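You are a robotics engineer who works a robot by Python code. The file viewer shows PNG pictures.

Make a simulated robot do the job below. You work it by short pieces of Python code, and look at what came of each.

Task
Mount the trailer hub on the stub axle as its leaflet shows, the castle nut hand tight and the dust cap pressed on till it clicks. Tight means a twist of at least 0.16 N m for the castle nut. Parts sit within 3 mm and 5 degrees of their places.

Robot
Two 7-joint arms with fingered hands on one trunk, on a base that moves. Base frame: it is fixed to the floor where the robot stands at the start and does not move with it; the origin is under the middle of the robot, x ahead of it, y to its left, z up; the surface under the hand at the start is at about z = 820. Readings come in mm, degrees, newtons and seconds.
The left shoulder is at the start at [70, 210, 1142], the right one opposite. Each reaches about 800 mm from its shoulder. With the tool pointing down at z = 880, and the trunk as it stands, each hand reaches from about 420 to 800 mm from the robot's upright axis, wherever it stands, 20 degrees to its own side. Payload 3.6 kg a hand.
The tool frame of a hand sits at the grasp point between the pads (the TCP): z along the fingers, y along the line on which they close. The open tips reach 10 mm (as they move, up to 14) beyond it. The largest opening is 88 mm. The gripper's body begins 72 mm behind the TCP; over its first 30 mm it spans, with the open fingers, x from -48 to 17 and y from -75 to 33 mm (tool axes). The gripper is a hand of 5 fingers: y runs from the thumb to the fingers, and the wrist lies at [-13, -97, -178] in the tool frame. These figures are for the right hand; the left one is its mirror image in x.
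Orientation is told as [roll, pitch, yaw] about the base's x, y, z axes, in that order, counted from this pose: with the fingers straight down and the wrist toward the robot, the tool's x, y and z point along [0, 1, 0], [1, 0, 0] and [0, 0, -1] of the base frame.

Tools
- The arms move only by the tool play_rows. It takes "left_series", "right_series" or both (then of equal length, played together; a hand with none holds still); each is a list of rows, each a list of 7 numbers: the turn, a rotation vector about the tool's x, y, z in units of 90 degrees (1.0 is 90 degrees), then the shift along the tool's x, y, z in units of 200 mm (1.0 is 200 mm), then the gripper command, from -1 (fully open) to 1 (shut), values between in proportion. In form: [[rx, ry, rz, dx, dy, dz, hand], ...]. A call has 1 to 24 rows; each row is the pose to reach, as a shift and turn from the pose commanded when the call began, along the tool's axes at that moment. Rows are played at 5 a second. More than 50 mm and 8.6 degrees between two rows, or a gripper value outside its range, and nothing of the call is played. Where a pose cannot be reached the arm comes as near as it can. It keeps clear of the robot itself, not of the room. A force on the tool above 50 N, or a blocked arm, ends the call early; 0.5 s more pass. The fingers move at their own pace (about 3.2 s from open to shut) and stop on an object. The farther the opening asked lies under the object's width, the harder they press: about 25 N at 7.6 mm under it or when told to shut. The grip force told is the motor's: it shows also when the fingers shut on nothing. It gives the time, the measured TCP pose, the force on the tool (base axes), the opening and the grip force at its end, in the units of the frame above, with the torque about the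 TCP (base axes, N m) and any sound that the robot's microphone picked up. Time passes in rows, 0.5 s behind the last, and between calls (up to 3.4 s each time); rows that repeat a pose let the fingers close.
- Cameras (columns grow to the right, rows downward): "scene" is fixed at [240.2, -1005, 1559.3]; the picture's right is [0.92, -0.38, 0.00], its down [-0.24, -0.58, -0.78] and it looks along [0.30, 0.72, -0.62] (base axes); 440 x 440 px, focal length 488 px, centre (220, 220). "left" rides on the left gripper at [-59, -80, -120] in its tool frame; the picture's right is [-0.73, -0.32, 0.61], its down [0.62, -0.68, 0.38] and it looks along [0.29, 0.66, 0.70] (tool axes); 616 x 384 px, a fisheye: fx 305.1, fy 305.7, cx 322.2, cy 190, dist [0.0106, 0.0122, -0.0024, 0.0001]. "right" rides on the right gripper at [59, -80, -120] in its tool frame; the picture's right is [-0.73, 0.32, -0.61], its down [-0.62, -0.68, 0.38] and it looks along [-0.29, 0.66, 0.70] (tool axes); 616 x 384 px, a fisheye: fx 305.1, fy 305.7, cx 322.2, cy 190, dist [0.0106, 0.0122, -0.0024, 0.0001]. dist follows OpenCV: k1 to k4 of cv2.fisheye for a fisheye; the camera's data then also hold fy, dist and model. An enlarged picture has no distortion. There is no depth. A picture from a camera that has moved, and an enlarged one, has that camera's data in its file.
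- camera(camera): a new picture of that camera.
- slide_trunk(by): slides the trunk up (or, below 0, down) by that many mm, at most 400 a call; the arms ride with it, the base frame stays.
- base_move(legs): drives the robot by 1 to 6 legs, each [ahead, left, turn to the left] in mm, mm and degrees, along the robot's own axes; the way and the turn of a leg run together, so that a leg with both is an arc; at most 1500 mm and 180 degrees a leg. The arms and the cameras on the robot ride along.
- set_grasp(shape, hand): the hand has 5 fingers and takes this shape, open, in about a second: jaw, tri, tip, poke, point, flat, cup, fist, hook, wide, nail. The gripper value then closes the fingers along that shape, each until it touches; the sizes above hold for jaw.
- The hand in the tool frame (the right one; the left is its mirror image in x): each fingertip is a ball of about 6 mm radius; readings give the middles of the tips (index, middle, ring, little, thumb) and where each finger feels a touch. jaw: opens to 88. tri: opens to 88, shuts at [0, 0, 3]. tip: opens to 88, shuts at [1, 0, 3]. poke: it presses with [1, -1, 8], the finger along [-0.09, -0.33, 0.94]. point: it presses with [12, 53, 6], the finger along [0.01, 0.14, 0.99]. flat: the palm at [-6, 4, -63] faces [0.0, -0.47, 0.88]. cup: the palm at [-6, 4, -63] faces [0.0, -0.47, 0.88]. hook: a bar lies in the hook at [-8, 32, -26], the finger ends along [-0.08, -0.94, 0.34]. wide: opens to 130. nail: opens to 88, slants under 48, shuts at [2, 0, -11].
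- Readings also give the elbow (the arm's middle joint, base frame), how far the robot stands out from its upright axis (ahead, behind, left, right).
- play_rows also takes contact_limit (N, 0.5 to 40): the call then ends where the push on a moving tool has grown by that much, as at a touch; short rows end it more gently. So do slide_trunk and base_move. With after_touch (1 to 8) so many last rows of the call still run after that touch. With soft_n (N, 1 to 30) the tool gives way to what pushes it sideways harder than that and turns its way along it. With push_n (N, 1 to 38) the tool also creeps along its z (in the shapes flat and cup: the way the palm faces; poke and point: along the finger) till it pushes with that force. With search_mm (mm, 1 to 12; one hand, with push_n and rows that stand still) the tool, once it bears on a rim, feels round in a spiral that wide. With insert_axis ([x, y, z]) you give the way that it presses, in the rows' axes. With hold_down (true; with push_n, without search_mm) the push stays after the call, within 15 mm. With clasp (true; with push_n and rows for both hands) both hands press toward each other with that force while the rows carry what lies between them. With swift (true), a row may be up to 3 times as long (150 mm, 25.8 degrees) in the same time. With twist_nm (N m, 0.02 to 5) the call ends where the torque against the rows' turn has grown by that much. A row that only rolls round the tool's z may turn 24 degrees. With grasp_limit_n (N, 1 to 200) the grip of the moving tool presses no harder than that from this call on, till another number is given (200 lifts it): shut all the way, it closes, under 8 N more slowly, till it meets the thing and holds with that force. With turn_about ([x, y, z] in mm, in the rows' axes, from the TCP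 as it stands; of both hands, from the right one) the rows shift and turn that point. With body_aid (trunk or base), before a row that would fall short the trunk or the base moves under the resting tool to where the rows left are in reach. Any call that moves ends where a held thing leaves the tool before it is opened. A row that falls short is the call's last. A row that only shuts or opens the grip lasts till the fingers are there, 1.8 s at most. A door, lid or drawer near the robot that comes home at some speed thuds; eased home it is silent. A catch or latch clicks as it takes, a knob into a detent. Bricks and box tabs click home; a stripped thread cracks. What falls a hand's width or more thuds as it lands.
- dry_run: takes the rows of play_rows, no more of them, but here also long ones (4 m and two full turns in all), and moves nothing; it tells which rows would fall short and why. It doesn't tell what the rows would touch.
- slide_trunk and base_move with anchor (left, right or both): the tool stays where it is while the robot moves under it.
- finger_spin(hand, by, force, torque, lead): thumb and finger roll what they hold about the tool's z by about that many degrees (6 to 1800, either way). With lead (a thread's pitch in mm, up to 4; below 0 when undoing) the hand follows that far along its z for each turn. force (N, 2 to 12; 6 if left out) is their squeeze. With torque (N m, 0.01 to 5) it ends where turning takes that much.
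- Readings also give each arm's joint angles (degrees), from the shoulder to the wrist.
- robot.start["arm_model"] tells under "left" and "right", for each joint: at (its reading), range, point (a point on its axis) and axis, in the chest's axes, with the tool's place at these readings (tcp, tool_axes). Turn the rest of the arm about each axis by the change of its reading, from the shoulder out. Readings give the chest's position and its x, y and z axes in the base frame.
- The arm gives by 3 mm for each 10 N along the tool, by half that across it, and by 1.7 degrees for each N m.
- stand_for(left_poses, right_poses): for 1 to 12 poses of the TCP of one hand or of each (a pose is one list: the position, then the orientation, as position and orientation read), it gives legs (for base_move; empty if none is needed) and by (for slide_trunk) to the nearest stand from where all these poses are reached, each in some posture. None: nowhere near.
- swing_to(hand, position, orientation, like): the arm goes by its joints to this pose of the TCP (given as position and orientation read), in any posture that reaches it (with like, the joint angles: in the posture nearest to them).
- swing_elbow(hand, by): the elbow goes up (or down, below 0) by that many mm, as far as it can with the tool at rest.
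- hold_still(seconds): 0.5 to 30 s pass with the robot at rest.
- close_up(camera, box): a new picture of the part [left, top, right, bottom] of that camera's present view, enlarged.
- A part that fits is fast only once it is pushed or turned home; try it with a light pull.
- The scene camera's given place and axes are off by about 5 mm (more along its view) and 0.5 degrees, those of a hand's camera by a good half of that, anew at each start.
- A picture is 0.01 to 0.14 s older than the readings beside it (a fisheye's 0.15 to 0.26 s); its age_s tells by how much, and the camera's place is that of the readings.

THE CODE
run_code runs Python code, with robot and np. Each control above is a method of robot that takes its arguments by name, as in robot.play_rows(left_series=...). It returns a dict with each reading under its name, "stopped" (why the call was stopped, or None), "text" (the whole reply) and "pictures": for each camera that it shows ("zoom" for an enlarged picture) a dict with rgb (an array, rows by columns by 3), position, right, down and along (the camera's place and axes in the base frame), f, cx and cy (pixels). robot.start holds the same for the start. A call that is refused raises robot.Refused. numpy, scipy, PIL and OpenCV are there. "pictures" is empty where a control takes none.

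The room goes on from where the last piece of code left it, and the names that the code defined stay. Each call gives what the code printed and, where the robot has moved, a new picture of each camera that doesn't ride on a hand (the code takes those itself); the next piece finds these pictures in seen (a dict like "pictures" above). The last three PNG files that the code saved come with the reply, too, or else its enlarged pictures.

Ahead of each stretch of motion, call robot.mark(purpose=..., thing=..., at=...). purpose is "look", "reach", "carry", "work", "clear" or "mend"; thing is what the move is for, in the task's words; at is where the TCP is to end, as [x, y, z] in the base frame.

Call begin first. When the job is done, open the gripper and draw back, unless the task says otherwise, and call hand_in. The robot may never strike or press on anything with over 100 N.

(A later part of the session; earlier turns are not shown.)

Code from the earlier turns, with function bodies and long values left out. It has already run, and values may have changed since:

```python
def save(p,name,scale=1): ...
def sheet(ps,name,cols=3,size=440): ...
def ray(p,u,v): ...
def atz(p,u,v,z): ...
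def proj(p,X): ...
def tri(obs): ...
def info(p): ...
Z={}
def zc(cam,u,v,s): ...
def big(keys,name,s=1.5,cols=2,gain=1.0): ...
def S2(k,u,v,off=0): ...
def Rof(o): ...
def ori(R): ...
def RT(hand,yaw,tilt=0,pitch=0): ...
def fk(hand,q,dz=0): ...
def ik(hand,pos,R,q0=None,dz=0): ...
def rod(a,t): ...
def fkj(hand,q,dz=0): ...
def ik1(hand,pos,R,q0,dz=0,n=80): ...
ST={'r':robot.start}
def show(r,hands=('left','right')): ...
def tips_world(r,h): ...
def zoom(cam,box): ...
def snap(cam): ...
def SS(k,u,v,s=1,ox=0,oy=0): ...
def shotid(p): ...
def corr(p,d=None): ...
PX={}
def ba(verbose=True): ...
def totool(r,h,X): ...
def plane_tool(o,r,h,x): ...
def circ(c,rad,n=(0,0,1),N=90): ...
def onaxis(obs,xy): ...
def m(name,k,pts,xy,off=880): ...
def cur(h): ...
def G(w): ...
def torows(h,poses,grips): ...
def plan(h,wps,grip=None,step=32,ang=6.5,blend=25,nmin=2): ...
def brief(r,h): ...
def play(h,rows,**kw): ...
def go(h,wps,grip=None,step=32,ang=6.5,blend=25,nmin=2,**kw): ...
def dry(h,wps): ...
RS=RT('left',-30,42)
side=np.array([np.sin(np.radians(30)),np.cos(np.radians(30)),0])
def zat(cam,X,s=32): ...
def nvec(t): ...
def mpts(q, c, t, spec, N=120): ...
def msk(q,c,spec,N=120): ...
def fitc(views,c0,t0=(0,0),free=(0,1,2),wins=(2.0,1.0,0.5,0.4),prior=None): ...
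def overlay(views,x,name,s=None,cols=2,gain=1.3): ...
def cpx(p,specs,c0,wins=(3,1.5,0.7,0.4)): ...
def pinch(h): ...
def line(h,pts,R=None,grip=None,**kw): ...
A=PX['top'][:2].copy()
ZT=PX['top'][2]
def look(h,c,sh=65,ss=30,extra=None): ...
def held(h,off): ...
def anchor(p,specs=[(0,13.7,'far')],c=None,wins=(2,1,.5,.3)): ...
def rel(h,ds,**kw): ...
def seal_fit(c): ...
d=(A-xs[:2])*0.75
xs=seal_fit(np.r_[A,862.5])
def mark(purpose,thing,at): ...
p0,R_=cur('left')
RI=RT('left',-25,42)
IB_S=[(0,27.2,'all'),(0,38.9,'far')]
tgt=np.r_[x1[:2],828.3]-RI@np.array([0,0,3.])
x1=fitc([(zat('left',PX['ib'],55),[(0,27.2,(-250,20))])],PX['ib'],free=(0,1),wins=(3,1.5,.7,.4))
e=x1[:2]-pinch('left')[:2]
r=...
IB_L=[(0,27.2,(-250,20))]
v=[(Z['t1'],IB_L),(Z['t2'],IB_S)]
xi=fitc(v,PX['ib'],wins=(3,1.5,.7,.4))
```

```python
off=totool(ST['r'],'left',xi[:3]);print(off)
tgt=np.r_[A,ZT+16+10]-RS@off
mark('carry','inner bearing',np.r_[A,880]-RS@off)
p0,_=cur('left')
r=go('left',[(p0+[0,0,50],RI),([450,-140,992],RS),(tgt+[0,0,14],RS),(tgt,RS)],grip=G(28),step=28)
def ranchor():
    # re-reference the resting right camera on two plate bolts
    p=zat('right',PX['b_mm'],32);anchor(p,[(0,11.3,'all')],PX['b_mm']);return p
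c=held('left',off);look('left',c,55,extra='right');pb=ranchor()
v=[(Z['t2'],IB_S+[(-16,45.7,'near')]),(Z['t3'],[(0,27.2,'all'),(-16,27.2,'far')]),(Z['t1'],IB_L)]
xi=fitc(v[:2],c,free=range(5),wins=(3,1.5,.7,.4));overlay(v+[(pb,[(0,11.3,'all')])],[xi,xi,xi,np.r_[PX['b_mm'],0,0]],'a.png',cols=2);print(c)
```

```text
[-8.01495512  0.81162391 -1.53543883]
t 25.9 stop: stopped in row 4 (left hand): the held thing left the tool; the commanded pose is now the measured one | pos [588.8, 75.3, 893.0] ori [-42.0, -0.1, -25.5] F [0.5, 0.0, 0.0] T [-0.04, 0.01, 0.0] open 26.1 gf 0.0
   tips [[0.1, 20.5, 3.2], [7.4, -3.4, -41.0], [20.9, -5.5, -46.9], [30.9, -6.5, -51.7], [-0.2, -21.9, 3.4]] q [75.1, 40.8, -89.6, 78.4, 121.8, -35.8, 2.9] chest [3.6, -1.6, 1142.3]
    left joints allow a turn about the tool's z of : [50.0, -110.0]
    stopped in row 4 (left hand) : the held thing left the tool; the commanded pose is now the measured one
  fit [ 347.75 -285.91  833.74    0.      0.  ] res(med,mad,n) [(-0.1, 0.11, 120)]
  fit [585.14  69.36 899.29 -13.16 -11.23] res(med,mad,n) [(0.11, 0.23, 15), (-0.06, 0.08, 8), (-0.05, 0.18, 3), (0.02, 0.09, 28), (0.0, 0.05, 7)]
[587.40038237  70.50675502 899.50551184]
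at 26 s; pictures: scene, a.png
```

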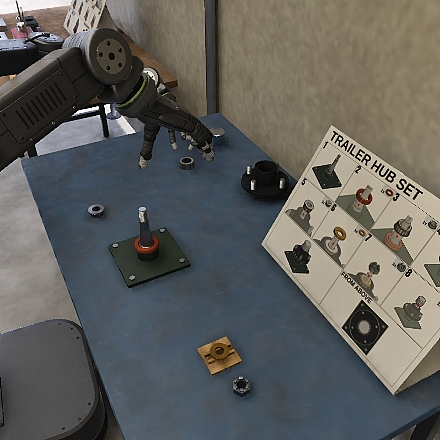

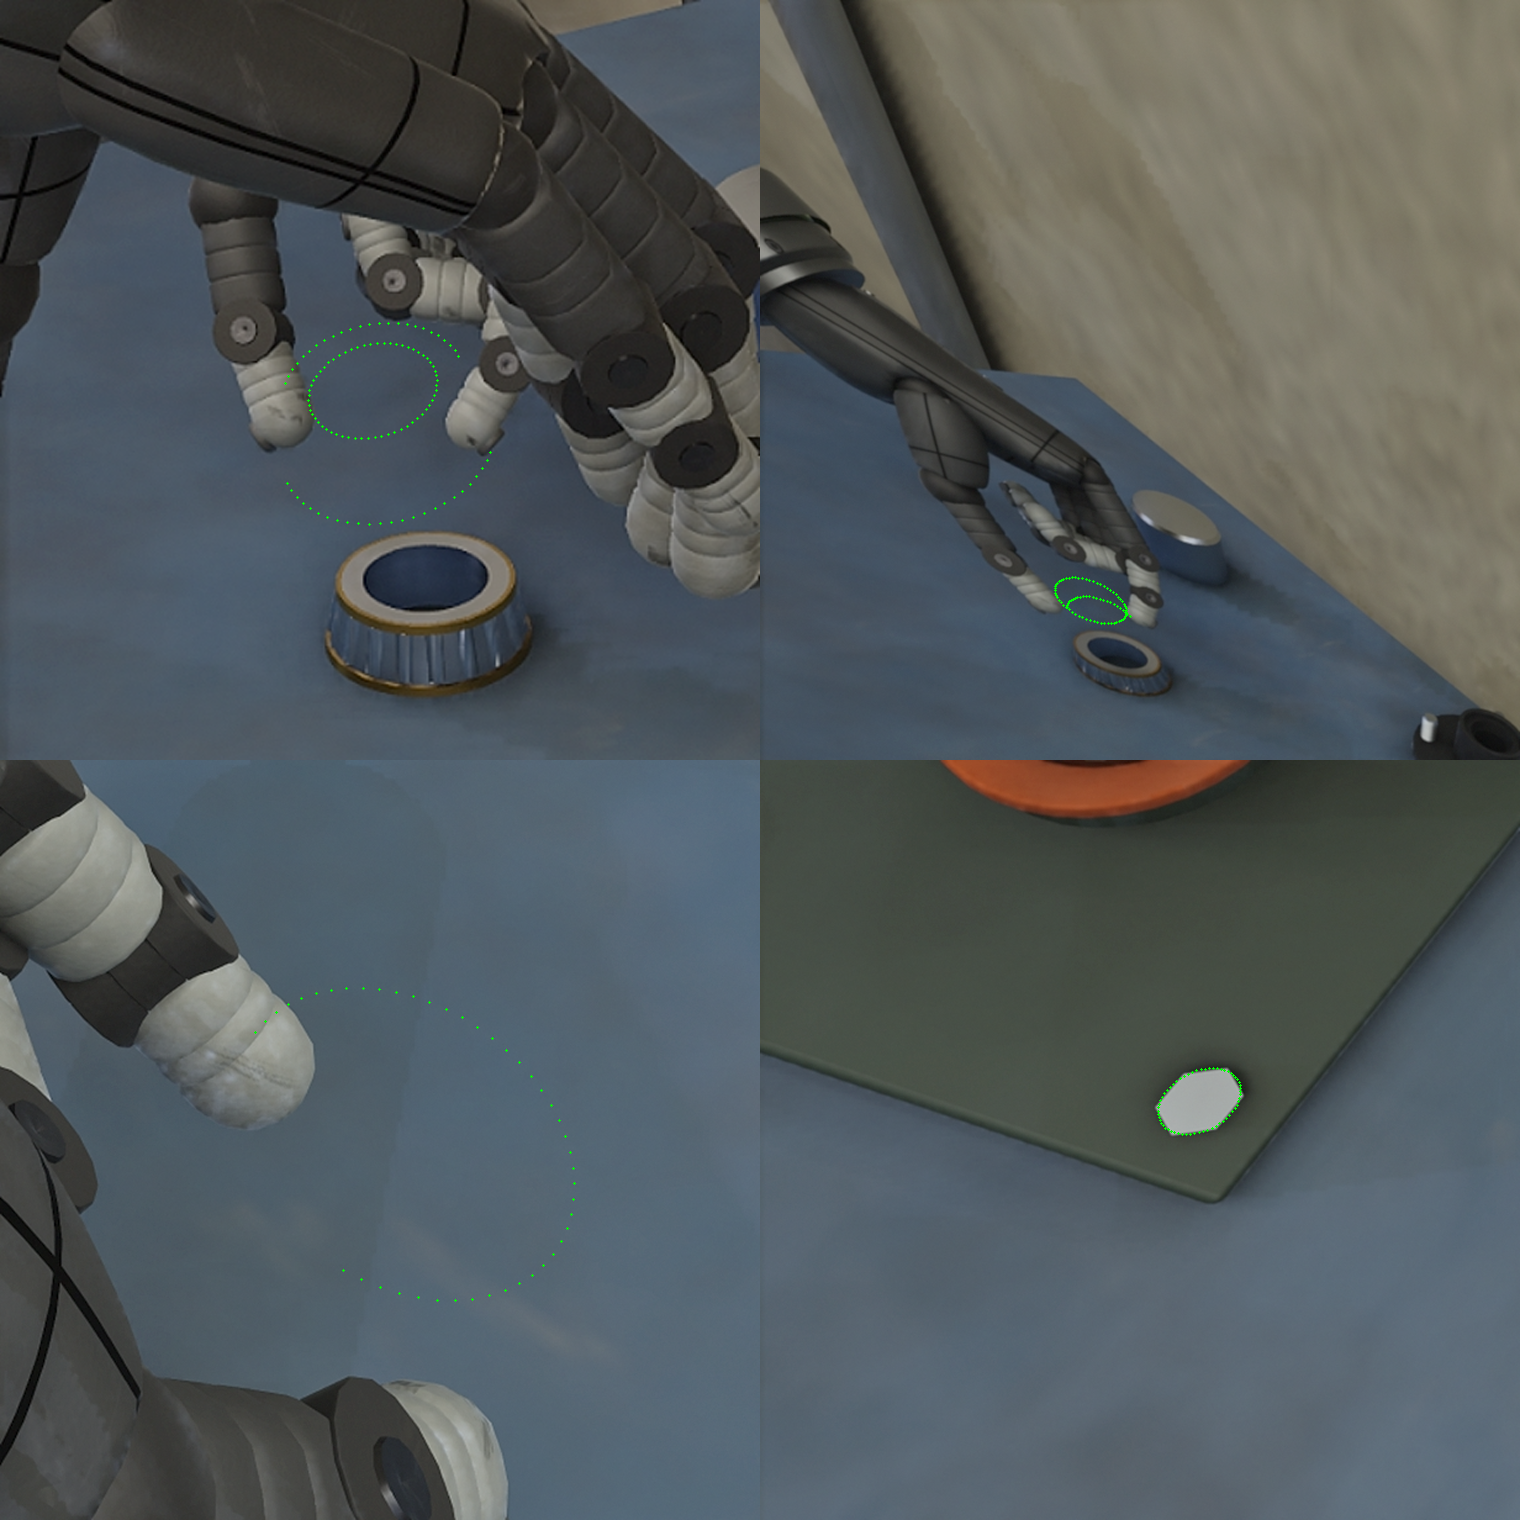

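```python
look('left',PX['ib'],55)
xi_old=xi
x2=fitc([(Z['t2'],IB_S)],PX['ib'],free=(0,1),wins=(5,3,1.5,.7,.4))
overlay([(Z['t2'],IB_S),(Z['t1'],IB_L)],x2,'a.png')
print(r['text'])
```

```text
fit [602.44  93.65 835.18   0.     0.  ] res(med,mad,n) [(0.02, 0.01, 120), (-0.07, 0.09, 50)]
clock: 25.9
left_position: [588.8, 75.3, 893.0]
left_orientation: [-42.0, -0.1, -25.5]
left_wrist_force: [0.5, 0.0, 0.0]
left_wrist_torque: [-0.04, 0.01, 0.0]
left_opening: 26.1
left_gripper_force: 0.0
left_shape: tip
left_fingertips: [[0.1, 20.5, 3.2], [7.4, -3.4, -41.0], [20.9, -5.5, -46.9], [30.9, -6.5, -51.7], [-0.2, -21.9, 3.4]]
left_joint angles: [75.1, 40.8, -89.6, 78.4, 121.8, -35.8, 2.9]
left_elbow: [310.8, 385.3, 1077.2]
right_position: [427.7, -373.7, 1151.3]
right_orientation: [0.1, 0.1, 0.0]
right_wrist_force: [-0.3, 0.6, -0.4]
right_wrist_torque: [0.02, -0.01, 0.01]
right_opening: 87.5
right_gripper_force: 0.1
right_shape: jaw
right_fingertips: [[4.6, 49.4, 1.9], [-8.7, 49.9, 3.3], [-23.4, 49.3, 0.0], [-36.0, 48.1, -16.3], [0.6, -50.2, 0.6]]
right_joint angles: [14.4, 108.3, 10.7, 116.5, -80.0, 71.2, -149.9]
right_elbow: [72.6, -501.9, 1248.9]
left joints allow a turn about the tool's z of: [50.0, -110.0]
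trunk travel left (down, up): [-679.0, 261.0]
robot x, y, heading: [-2.3, 0.5, 0.1]
stands out: [648.0, 267.0, 453.0, 575.0]
chest position: [3.6, -1.6, 1142.3]
chest axes: [[1.0, 0.0, -0.0024], [0.0, 1.0, 0.0007], [0.0024, -0.0007, 1.0]]
stopped in row 4 (left hand): the held thing left the tool; the commanded pose is now the measured one
at 26 s; pictures: a.png
```

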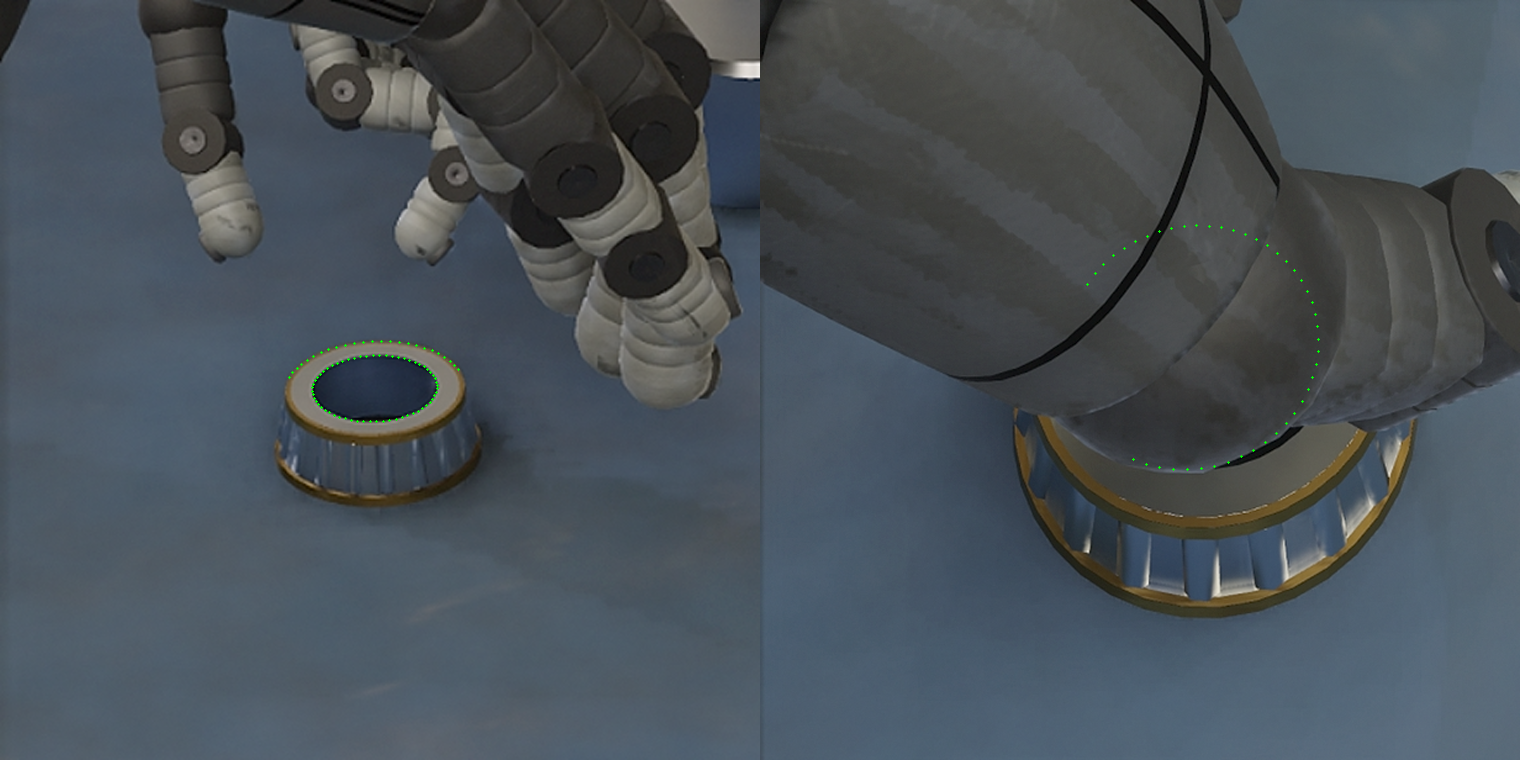

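```python
PX['ib']=x2[:3].copy();IB0=x2[:3].copy()
mark('mend','inner bearing',np.r_[IB0[:2],830])
r=robot.set_grasp(shape='tri',hand='left');brief(r,'left')
RI=RT('left',-30,0)
r=go('left',[(np.r_[IB0[:2],880],RI),(np.r_[IB0[:2],858],RI)],grip=G(58),ang=7.5,step=20,blend=15)
look('left',IB0,70)
v=[(Z['t1'],[(0,27.2,'all')]),(Z['t2'],IB_S)]
x1=fitc(v[:1],IB0,free=(0,1),wins=(3,1.5,.7,.4));overlay(v,[x1,np.r_[IB0,0,0]],'a.png');print(tips_world(r,'left').round(1),(proj(corr(Z['t2']),tips_world(r,'left'))*760/440+[760,0]).round())
```

```text
t 26.8 stop: None | pos [588.8, 75.4, 893.1] ori [-42.0, -0.1, -25.7] F [0.7, -0.1, -0.4] T [0.0, -0.01, 0.0] open 75.5 gf 0.0
   tips [[-6.9, 46.7, 3.4], [7.8, 43.2, 3.4], [20.9, -5.5, -46.9], [30.9, -6.5, -51.7], [0.6, -48.5, 1.8]] q [75.0, 40.7, -89.5, 78.3, 121.9, -35.9, 2.8] chest [3.7, -1.5, 1142.3]
t 29.1 stop: None | pos [602.1, 93.9, 857.0] ori [-0.2, 0.1, -29.9] F [-0.1, -0.5, -0.1] T [-0.03, 0.02, -0.02] open 61.1 gf 0.1
   tips [[-6.9, 34.8, 2.6], [7.3, 34.8, 3.3], [21.3, -5.9, -45.5], [29.5, -7.5, -52.2], [0.2, -36.6, 3.0]] q [93.0, 33.2, -114.3, 88.8, 67.8, -35.7, 41.1] chest [2.7, -0.2, 1143.4]
    left joints allow a turn about the tool's z of : [10.0, -110.0]
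  fit [602.24  92.36 835.18   0.     0.  ] res(med,mad,n) [(0.09, 0.03, 120)]
[[628.8  70.6 854.4]
 [635.9  82.9 853.6]
 [607.8 115.4 902.4]
 [610.5 123.3 909.1]
 [570.5 112.3 854.1]] [[1282.  326.]
 [1292.  295.]
 [1109.   52.]
 [1107.    6.]
 [ 963.  289.]]
at 29 s; pictures: scene, a.png
```

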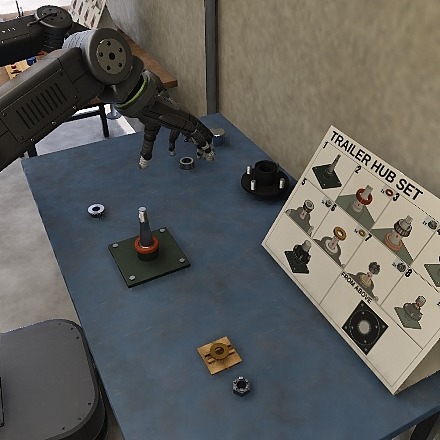

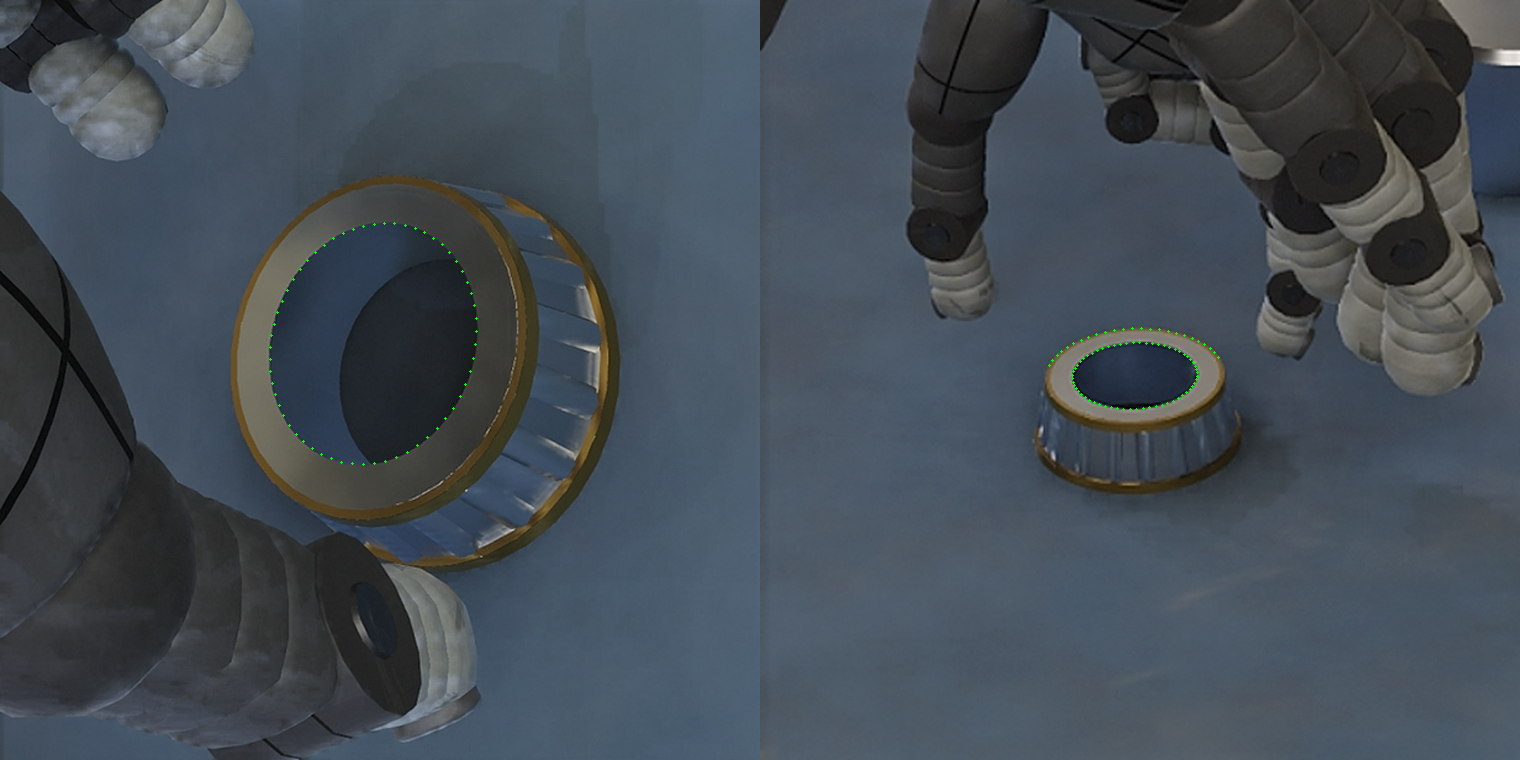

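```python
tgt=np.r_[(x1[:2]+IB0[:2])/2,830.4]
r=line('left',[tgt+[0,0,d] for d in [21,13,6,2,0]],RI)
r=rel('left',[[0,0,0]]*7,grip=1.0,grasp_limit_n=14)
look('left',IB0,60)
v=[(Z['t1'],[(0,27.2,'all')]),(Z['t2'],IB_S)]
xi=fitc(v,IB0,wins=(3,1.5,.7,.4));overlay(v,xi,'a.png');print(tips_world(r,'left').round(1))
```

```text
t 30.5 stop: None | pos [602.7, 93.0, 830.9] ori [-0.1, 0.1, -29.9] F [-0.8, 0.1, -0.6] T [0.01, 0.02, 0.02] open 61.1 gf 0.1
   tips [[-6.9, 34.8, 2.6], [7.3, 34.8, 3.3], [21.3, -5.9, -45.5], [29.5, -7.5, -52.2], [0.2, -36.6, 3.0]] q [90.6, 31.7, -115.9, 86.4, 65.1, -33.0, 43.1] chest [2.6, -0.2, 1143.2]
    left joints allow a turn about the tool's z of : [10.0, -110.0]
t 33.1 stop: None | pos [602.5, 93.1, 831.2] ori [-0.1, 0.1, -29.9] F [0.2, 0.4, 0.1] T [0.03, 0.03, 0.02] open 34.2 gf 13.8
   tips [[-6.4, 22.6, 3.7], [7.8, 22.0, 2.9], [21.3, -5.3, -54.5], [29.7, -5.6, -58.5], [-0.1, -26.0, 2.6]] q [90.7, 31.7, -115.9, 86.4, 65.2, -33.0, 43.1] chest [2.4, -0.2, 1143.2]
    left_mean force : [-0.1, 0.16, 0.61]
    left_touch : [[-7.4, 19.8, 4.1], [7.6, 19.0, 4.1], None, None, [-1.7, -22.2, 3.1]]
    right_mean force : [-0.01, -0.1, -0.05]
    left joints allow a turn about the tool's z of : [10.0, -110.0]
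  fit [601.81  93.07 835.56   0.     0.  ] res(med,mad,n) [(0.13, 0.07, 120), (0.02, 0.01, 120), (-0.07, 0.09, 50)]
[[618.9  76.3 827.5]
 [625.5  88.9 828.2]
 [608.7 114.2 885.7]
 [612.6 121.7 889.7]
 [579.9 106.  828.6]]
at 33 s; pictures: scene, a.png
```

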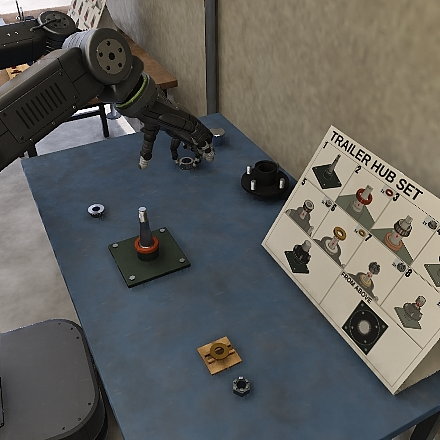

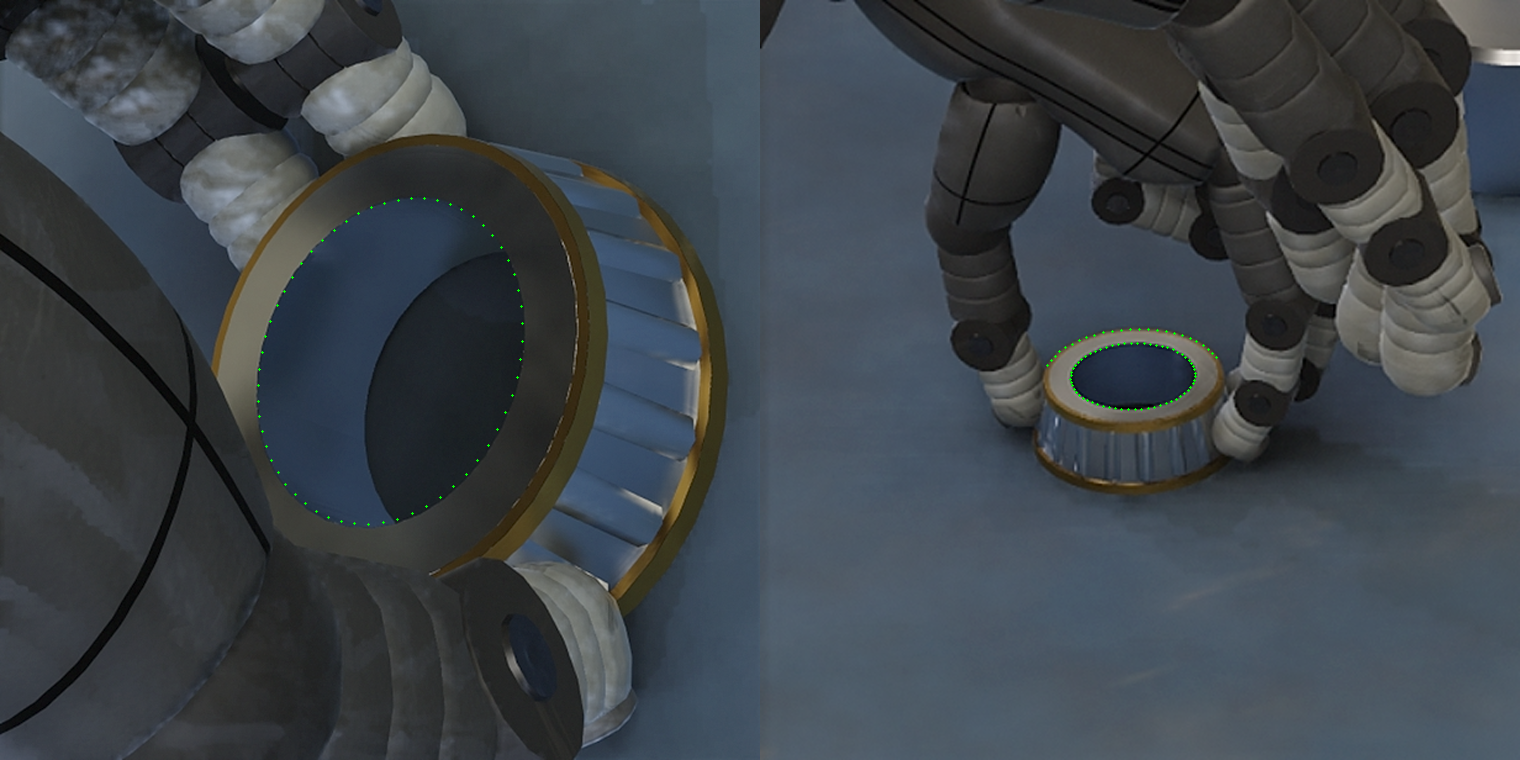

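```python
off=totool(ST['r'],'left',xi[:3]);print(off)
RA=RT('left',-55,0)
mark('carry','inner bearing',np.r_[A,898])
r=rel('left',[[0,0,z] for z in [2,6,12,20,28]])
c=held('left',off);look('left',c,60)
v=[(Z['t1'],[(0,27.2,'all')]),(Z['t2'],IB_S)]
xi=fitc(v,c,free=range(5),wins=(3,1.5,.7,.4));overlay(v,xi,'a.png');print(totool(ST['r'],'left',xi[:3]))
dry('left',[([450,-140,985],RA),(np.r_[A,975],RA),(np.r_[A,895],RA)])
```

```text
[-0.38107022 -0.59161249 -4.35638937]
t 34.7 stop: None | pos [601.3, 91.8, 858.4] ori [-0.1, 0.1, -29.9] F [-0.1, -0.8, -0.7] T [0.01, 0.02, 0.01] open 34.1 gf 13.4
   tips [[-6.4, 22.6, 3.7], [7.8, 22.0, 2.9], [21.2, -3.7, -54.9], [31.3, -5.4, -59.0], [-0.1, -26.0, 2.6]] q [93.5, 32.9, -114.7, 88.9, 67.9, -35.6, 41.6] chest [2.8, -0.2, 1143.2]
    left_touch : [[-7.7, 19.2, 3.2], [7.7, 19.3, 4.4], None, None, [-1.4, -21.5, 3.6]]
    left joints allow a turn about the tool's z of : [10.0, -110.0]
  fit [601.35  93.24 861.79  -0.4    0.99] res(med,mad,n) [(0.05, 0.09, 94), (0.11, 0.07, 120), (-0.05, 0.08, 50)]
[ 1.26426992 -0.68334242 -3.39350182]
every row is in reach
left fingertips at the last pose, as now bent (base frame): [[407.0, -246.0, 889.0], [419.0, -237.0, 889.0], [414.0, -208.0, 948.0], [422.0, -202.0, 952.0], [384.0, -202.0, 890.0]]
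at 35 s; pictures: scene, a.png
```

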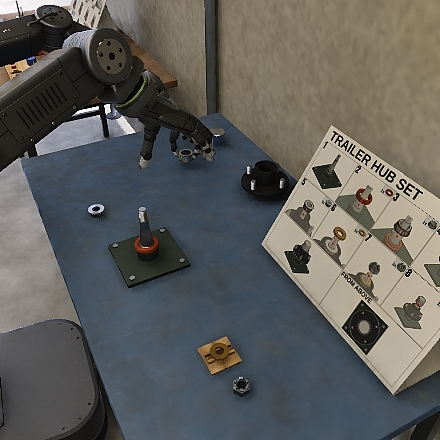

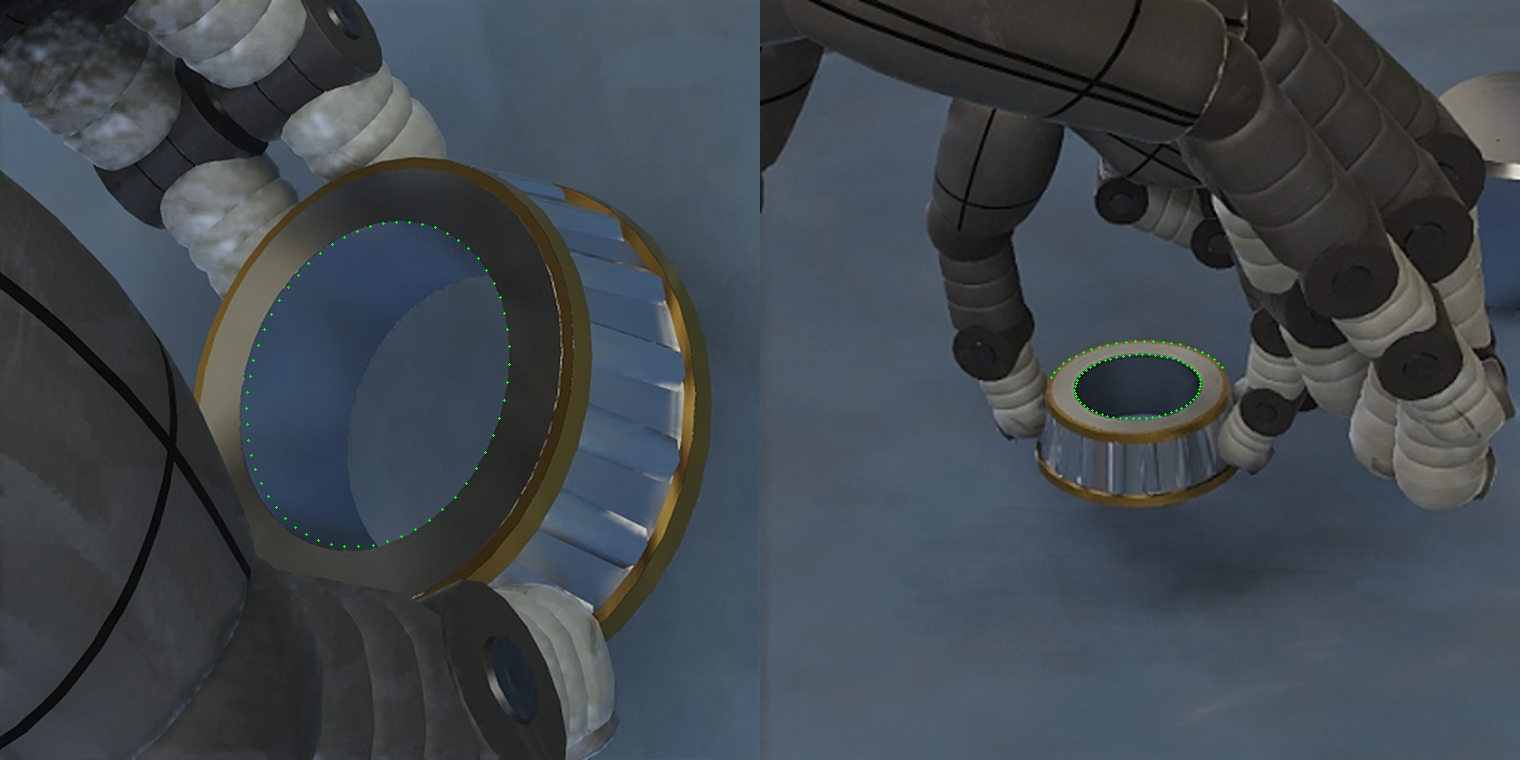

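```python
off=np.array([0,-0.7,-4.2])
tgt=np.r_[A,ZT+16+8]-RA@off
r=go('left',[([455,-140,990],RA),(tgt+[0,0,14],RA),(tgt,RA)],step=27)
c=held('left',off);look('left',c-[0,0,10],70,extra='right');pb=ranchor()
v=[(Z['t2'],[(0,27.2,'all'),(-16,45.7,(-190,-90))]),(Z['t1'],[(0,27.2,'all')]),(Z['t3'],[(0,27.2,'all')])]
xi=fitc(v[:2],c,wins=(3,1.5,.7,.4));overlay(v,xi,'a.png',cols=2);print(c)
save(snap('left'),'b.png',2)
```

```text
t 39.1 stop: None | pos [398.3, -225.8, 970.9] ori [0.1, 0.0, -55.0] F [-0.6, -0.1, -1.2] T [0.01, 0.01, -0.02] open 33.3 gf 14.0
   tips [[-8.2, 22.9, 4.0], [7.8, 22.0, 2.9], [21.2, -3.7, -54.9], [31.3, -5.4, -59.0], [-0.1, -26.0, 2.6]] q [98.1, -5.4, -95.9, 95.0, 67.6, -58.4, 54.8] chest [2.1, -2.1, 1141.7]
    left_touch : [[-6.9, 19.5, 3.7], [7.0, 19.1, 3.7], None, None, [-1.4, -22.2, 2.7]]
    left joints allow a turn about the tool's z of : [90.0, -50.0]
  fit [ 347.57 -285.86  833.74    0.      0.  ] res(med,mad,n) [(-0.07, 0.12, 120)]
  fit [ 398.33 -225.38  975.45    0.      0.  ] res(med,mad,n) [(0.17, 0.12, 108), (0.15, 0.07, 34), (0.0, 0.09, 91)]
[ 397.8924918 -225.2307981  975.0999936]
at 39 s; pictures: scene, a.png, b.png
```

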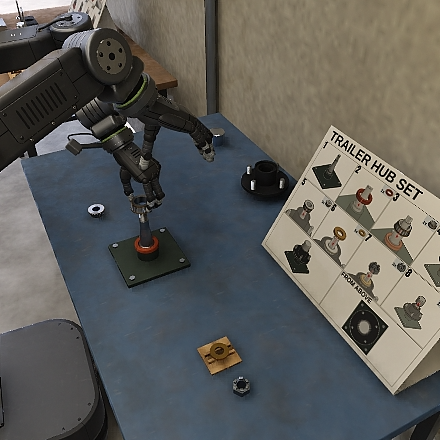

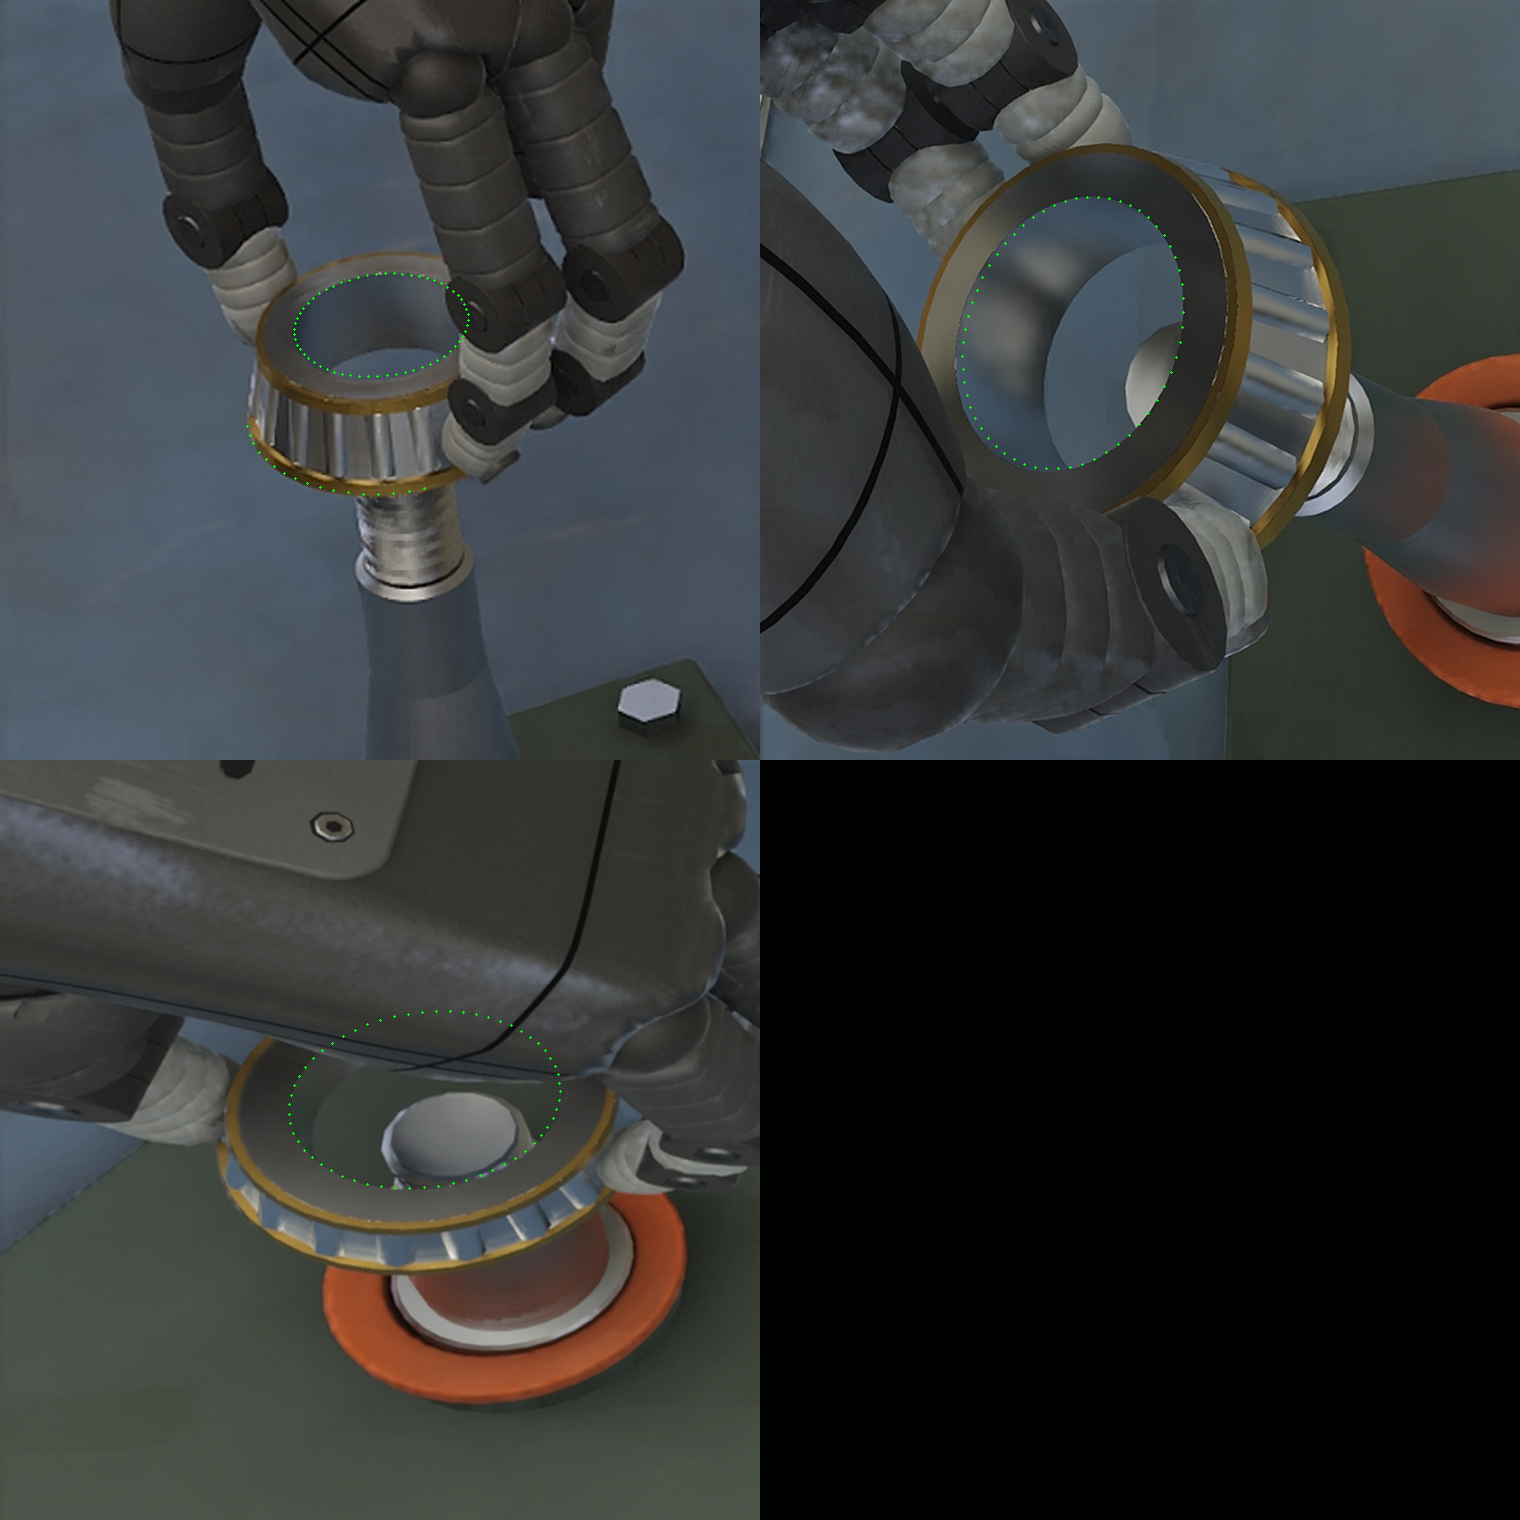

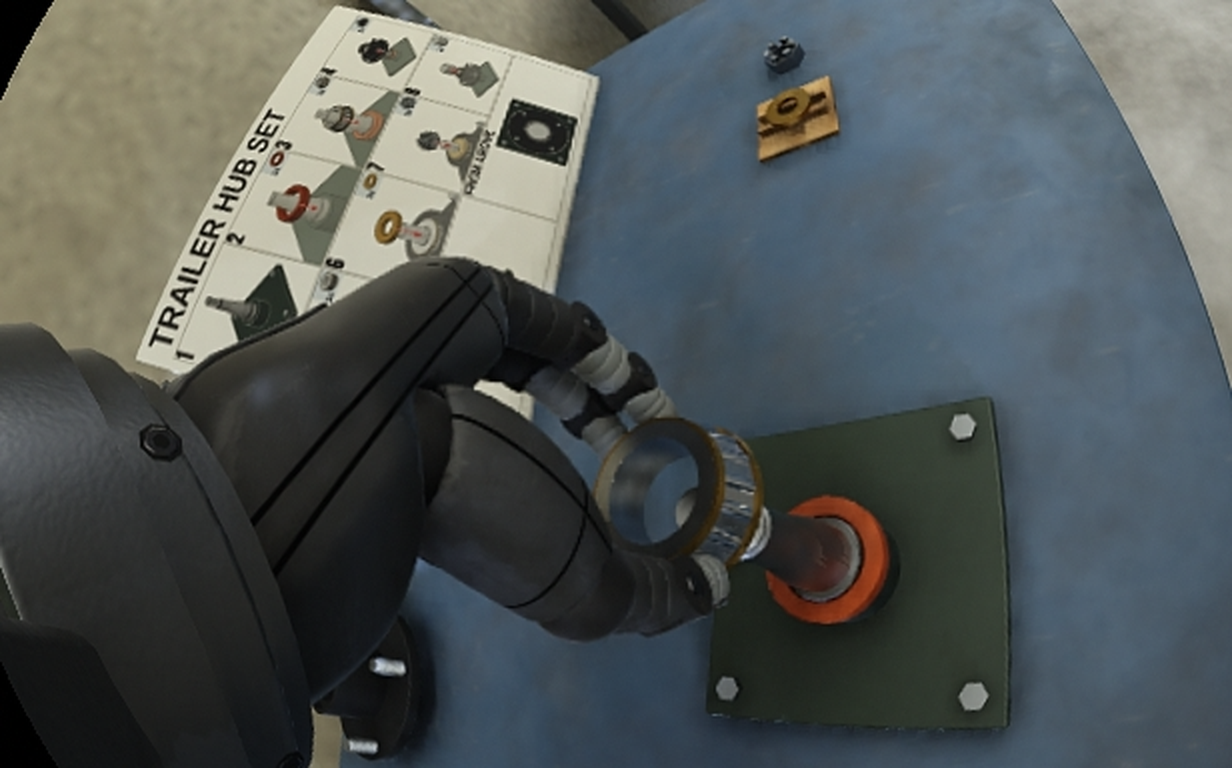

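```python
a=zoom('left',[160,0,216,56]);b=zoom('left',[205,10,261,66]);c_=zoom('left',[240,36,300,96])
Z['L_wash']=zoom('left',[364,14,434,84]);Z['L_bmm']=zat('left',PX['b_mm'],32)
for p in (a,b,c_): p['rgb']=np.ascontiguousarray(np.rot90(p['rgb'],-1))
big([a,b,c_,'L_wash'],'b.png',1.2,2,1.2)
d=A-xi[:2]
r=rel('left',[np.r_[d,-z] for z in [3,9,18,29,40,50,58,63]])
c=np.r_[A,xi[2]-63];look('left',c,70,extra='right');pb=ranchor()
v=[(Z['t2'],[(0,27.2,(-190,-90)),(-16,45.7,(-190,-90))]),(Z['t3'],[(0,27.2,(-190,-50)),(-16,45.7,(-180,-70))]),(Z['t1'],[(0,27.2,'near')])]
xi=fitc(v[:2],c,wins=(3,1.5,.7,.4));overlay(v,xi,'a.png',cols=2)
```

```text
t 41.3 stop: None | pos [399.3, -223.8, 907.4] ori [0.1, 0.0, -55.0] F [0.5, -0.1, -0.9] T [0.03, 0.0, 0.02] open 33.3 gf 14.6
   tips [[-8.2, 22.9, 4.0], [7.8, 22.0, 2.9], [21.2, -3.7, -54.9], [31.3, -5.4, -59.0], [-0.1, -26.0, 2.6]] q [82.6, -4.7, -93.4, 94.3, 53.9, -62.7, 51.9] chest [2.2, -2.0, 1142.0]
    left_touch : [[-6.5, 19.5, 3.3], [7.5, 19.2, 4.0], None, None, [-0.8, -21.3, 3.0]]
    left joints allow a turn about the tool's z of : [90.0, -50.0]
  fit [ 347.42 -285.44  833.74    0.      0.  ] res(med,mad,n) [(-0.11, 0.12, 120)]
  fit [ 399.78 -223.7   912.28    0.      0.  ] res(med,mad,n) [(0.14, 0.18, 34), (-0.04, 0.14, 34), (0.02, 0.05, 46), (-0.15, 0.1, 37)]
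at 41 s; pictures: scene, b.png, a.png
```

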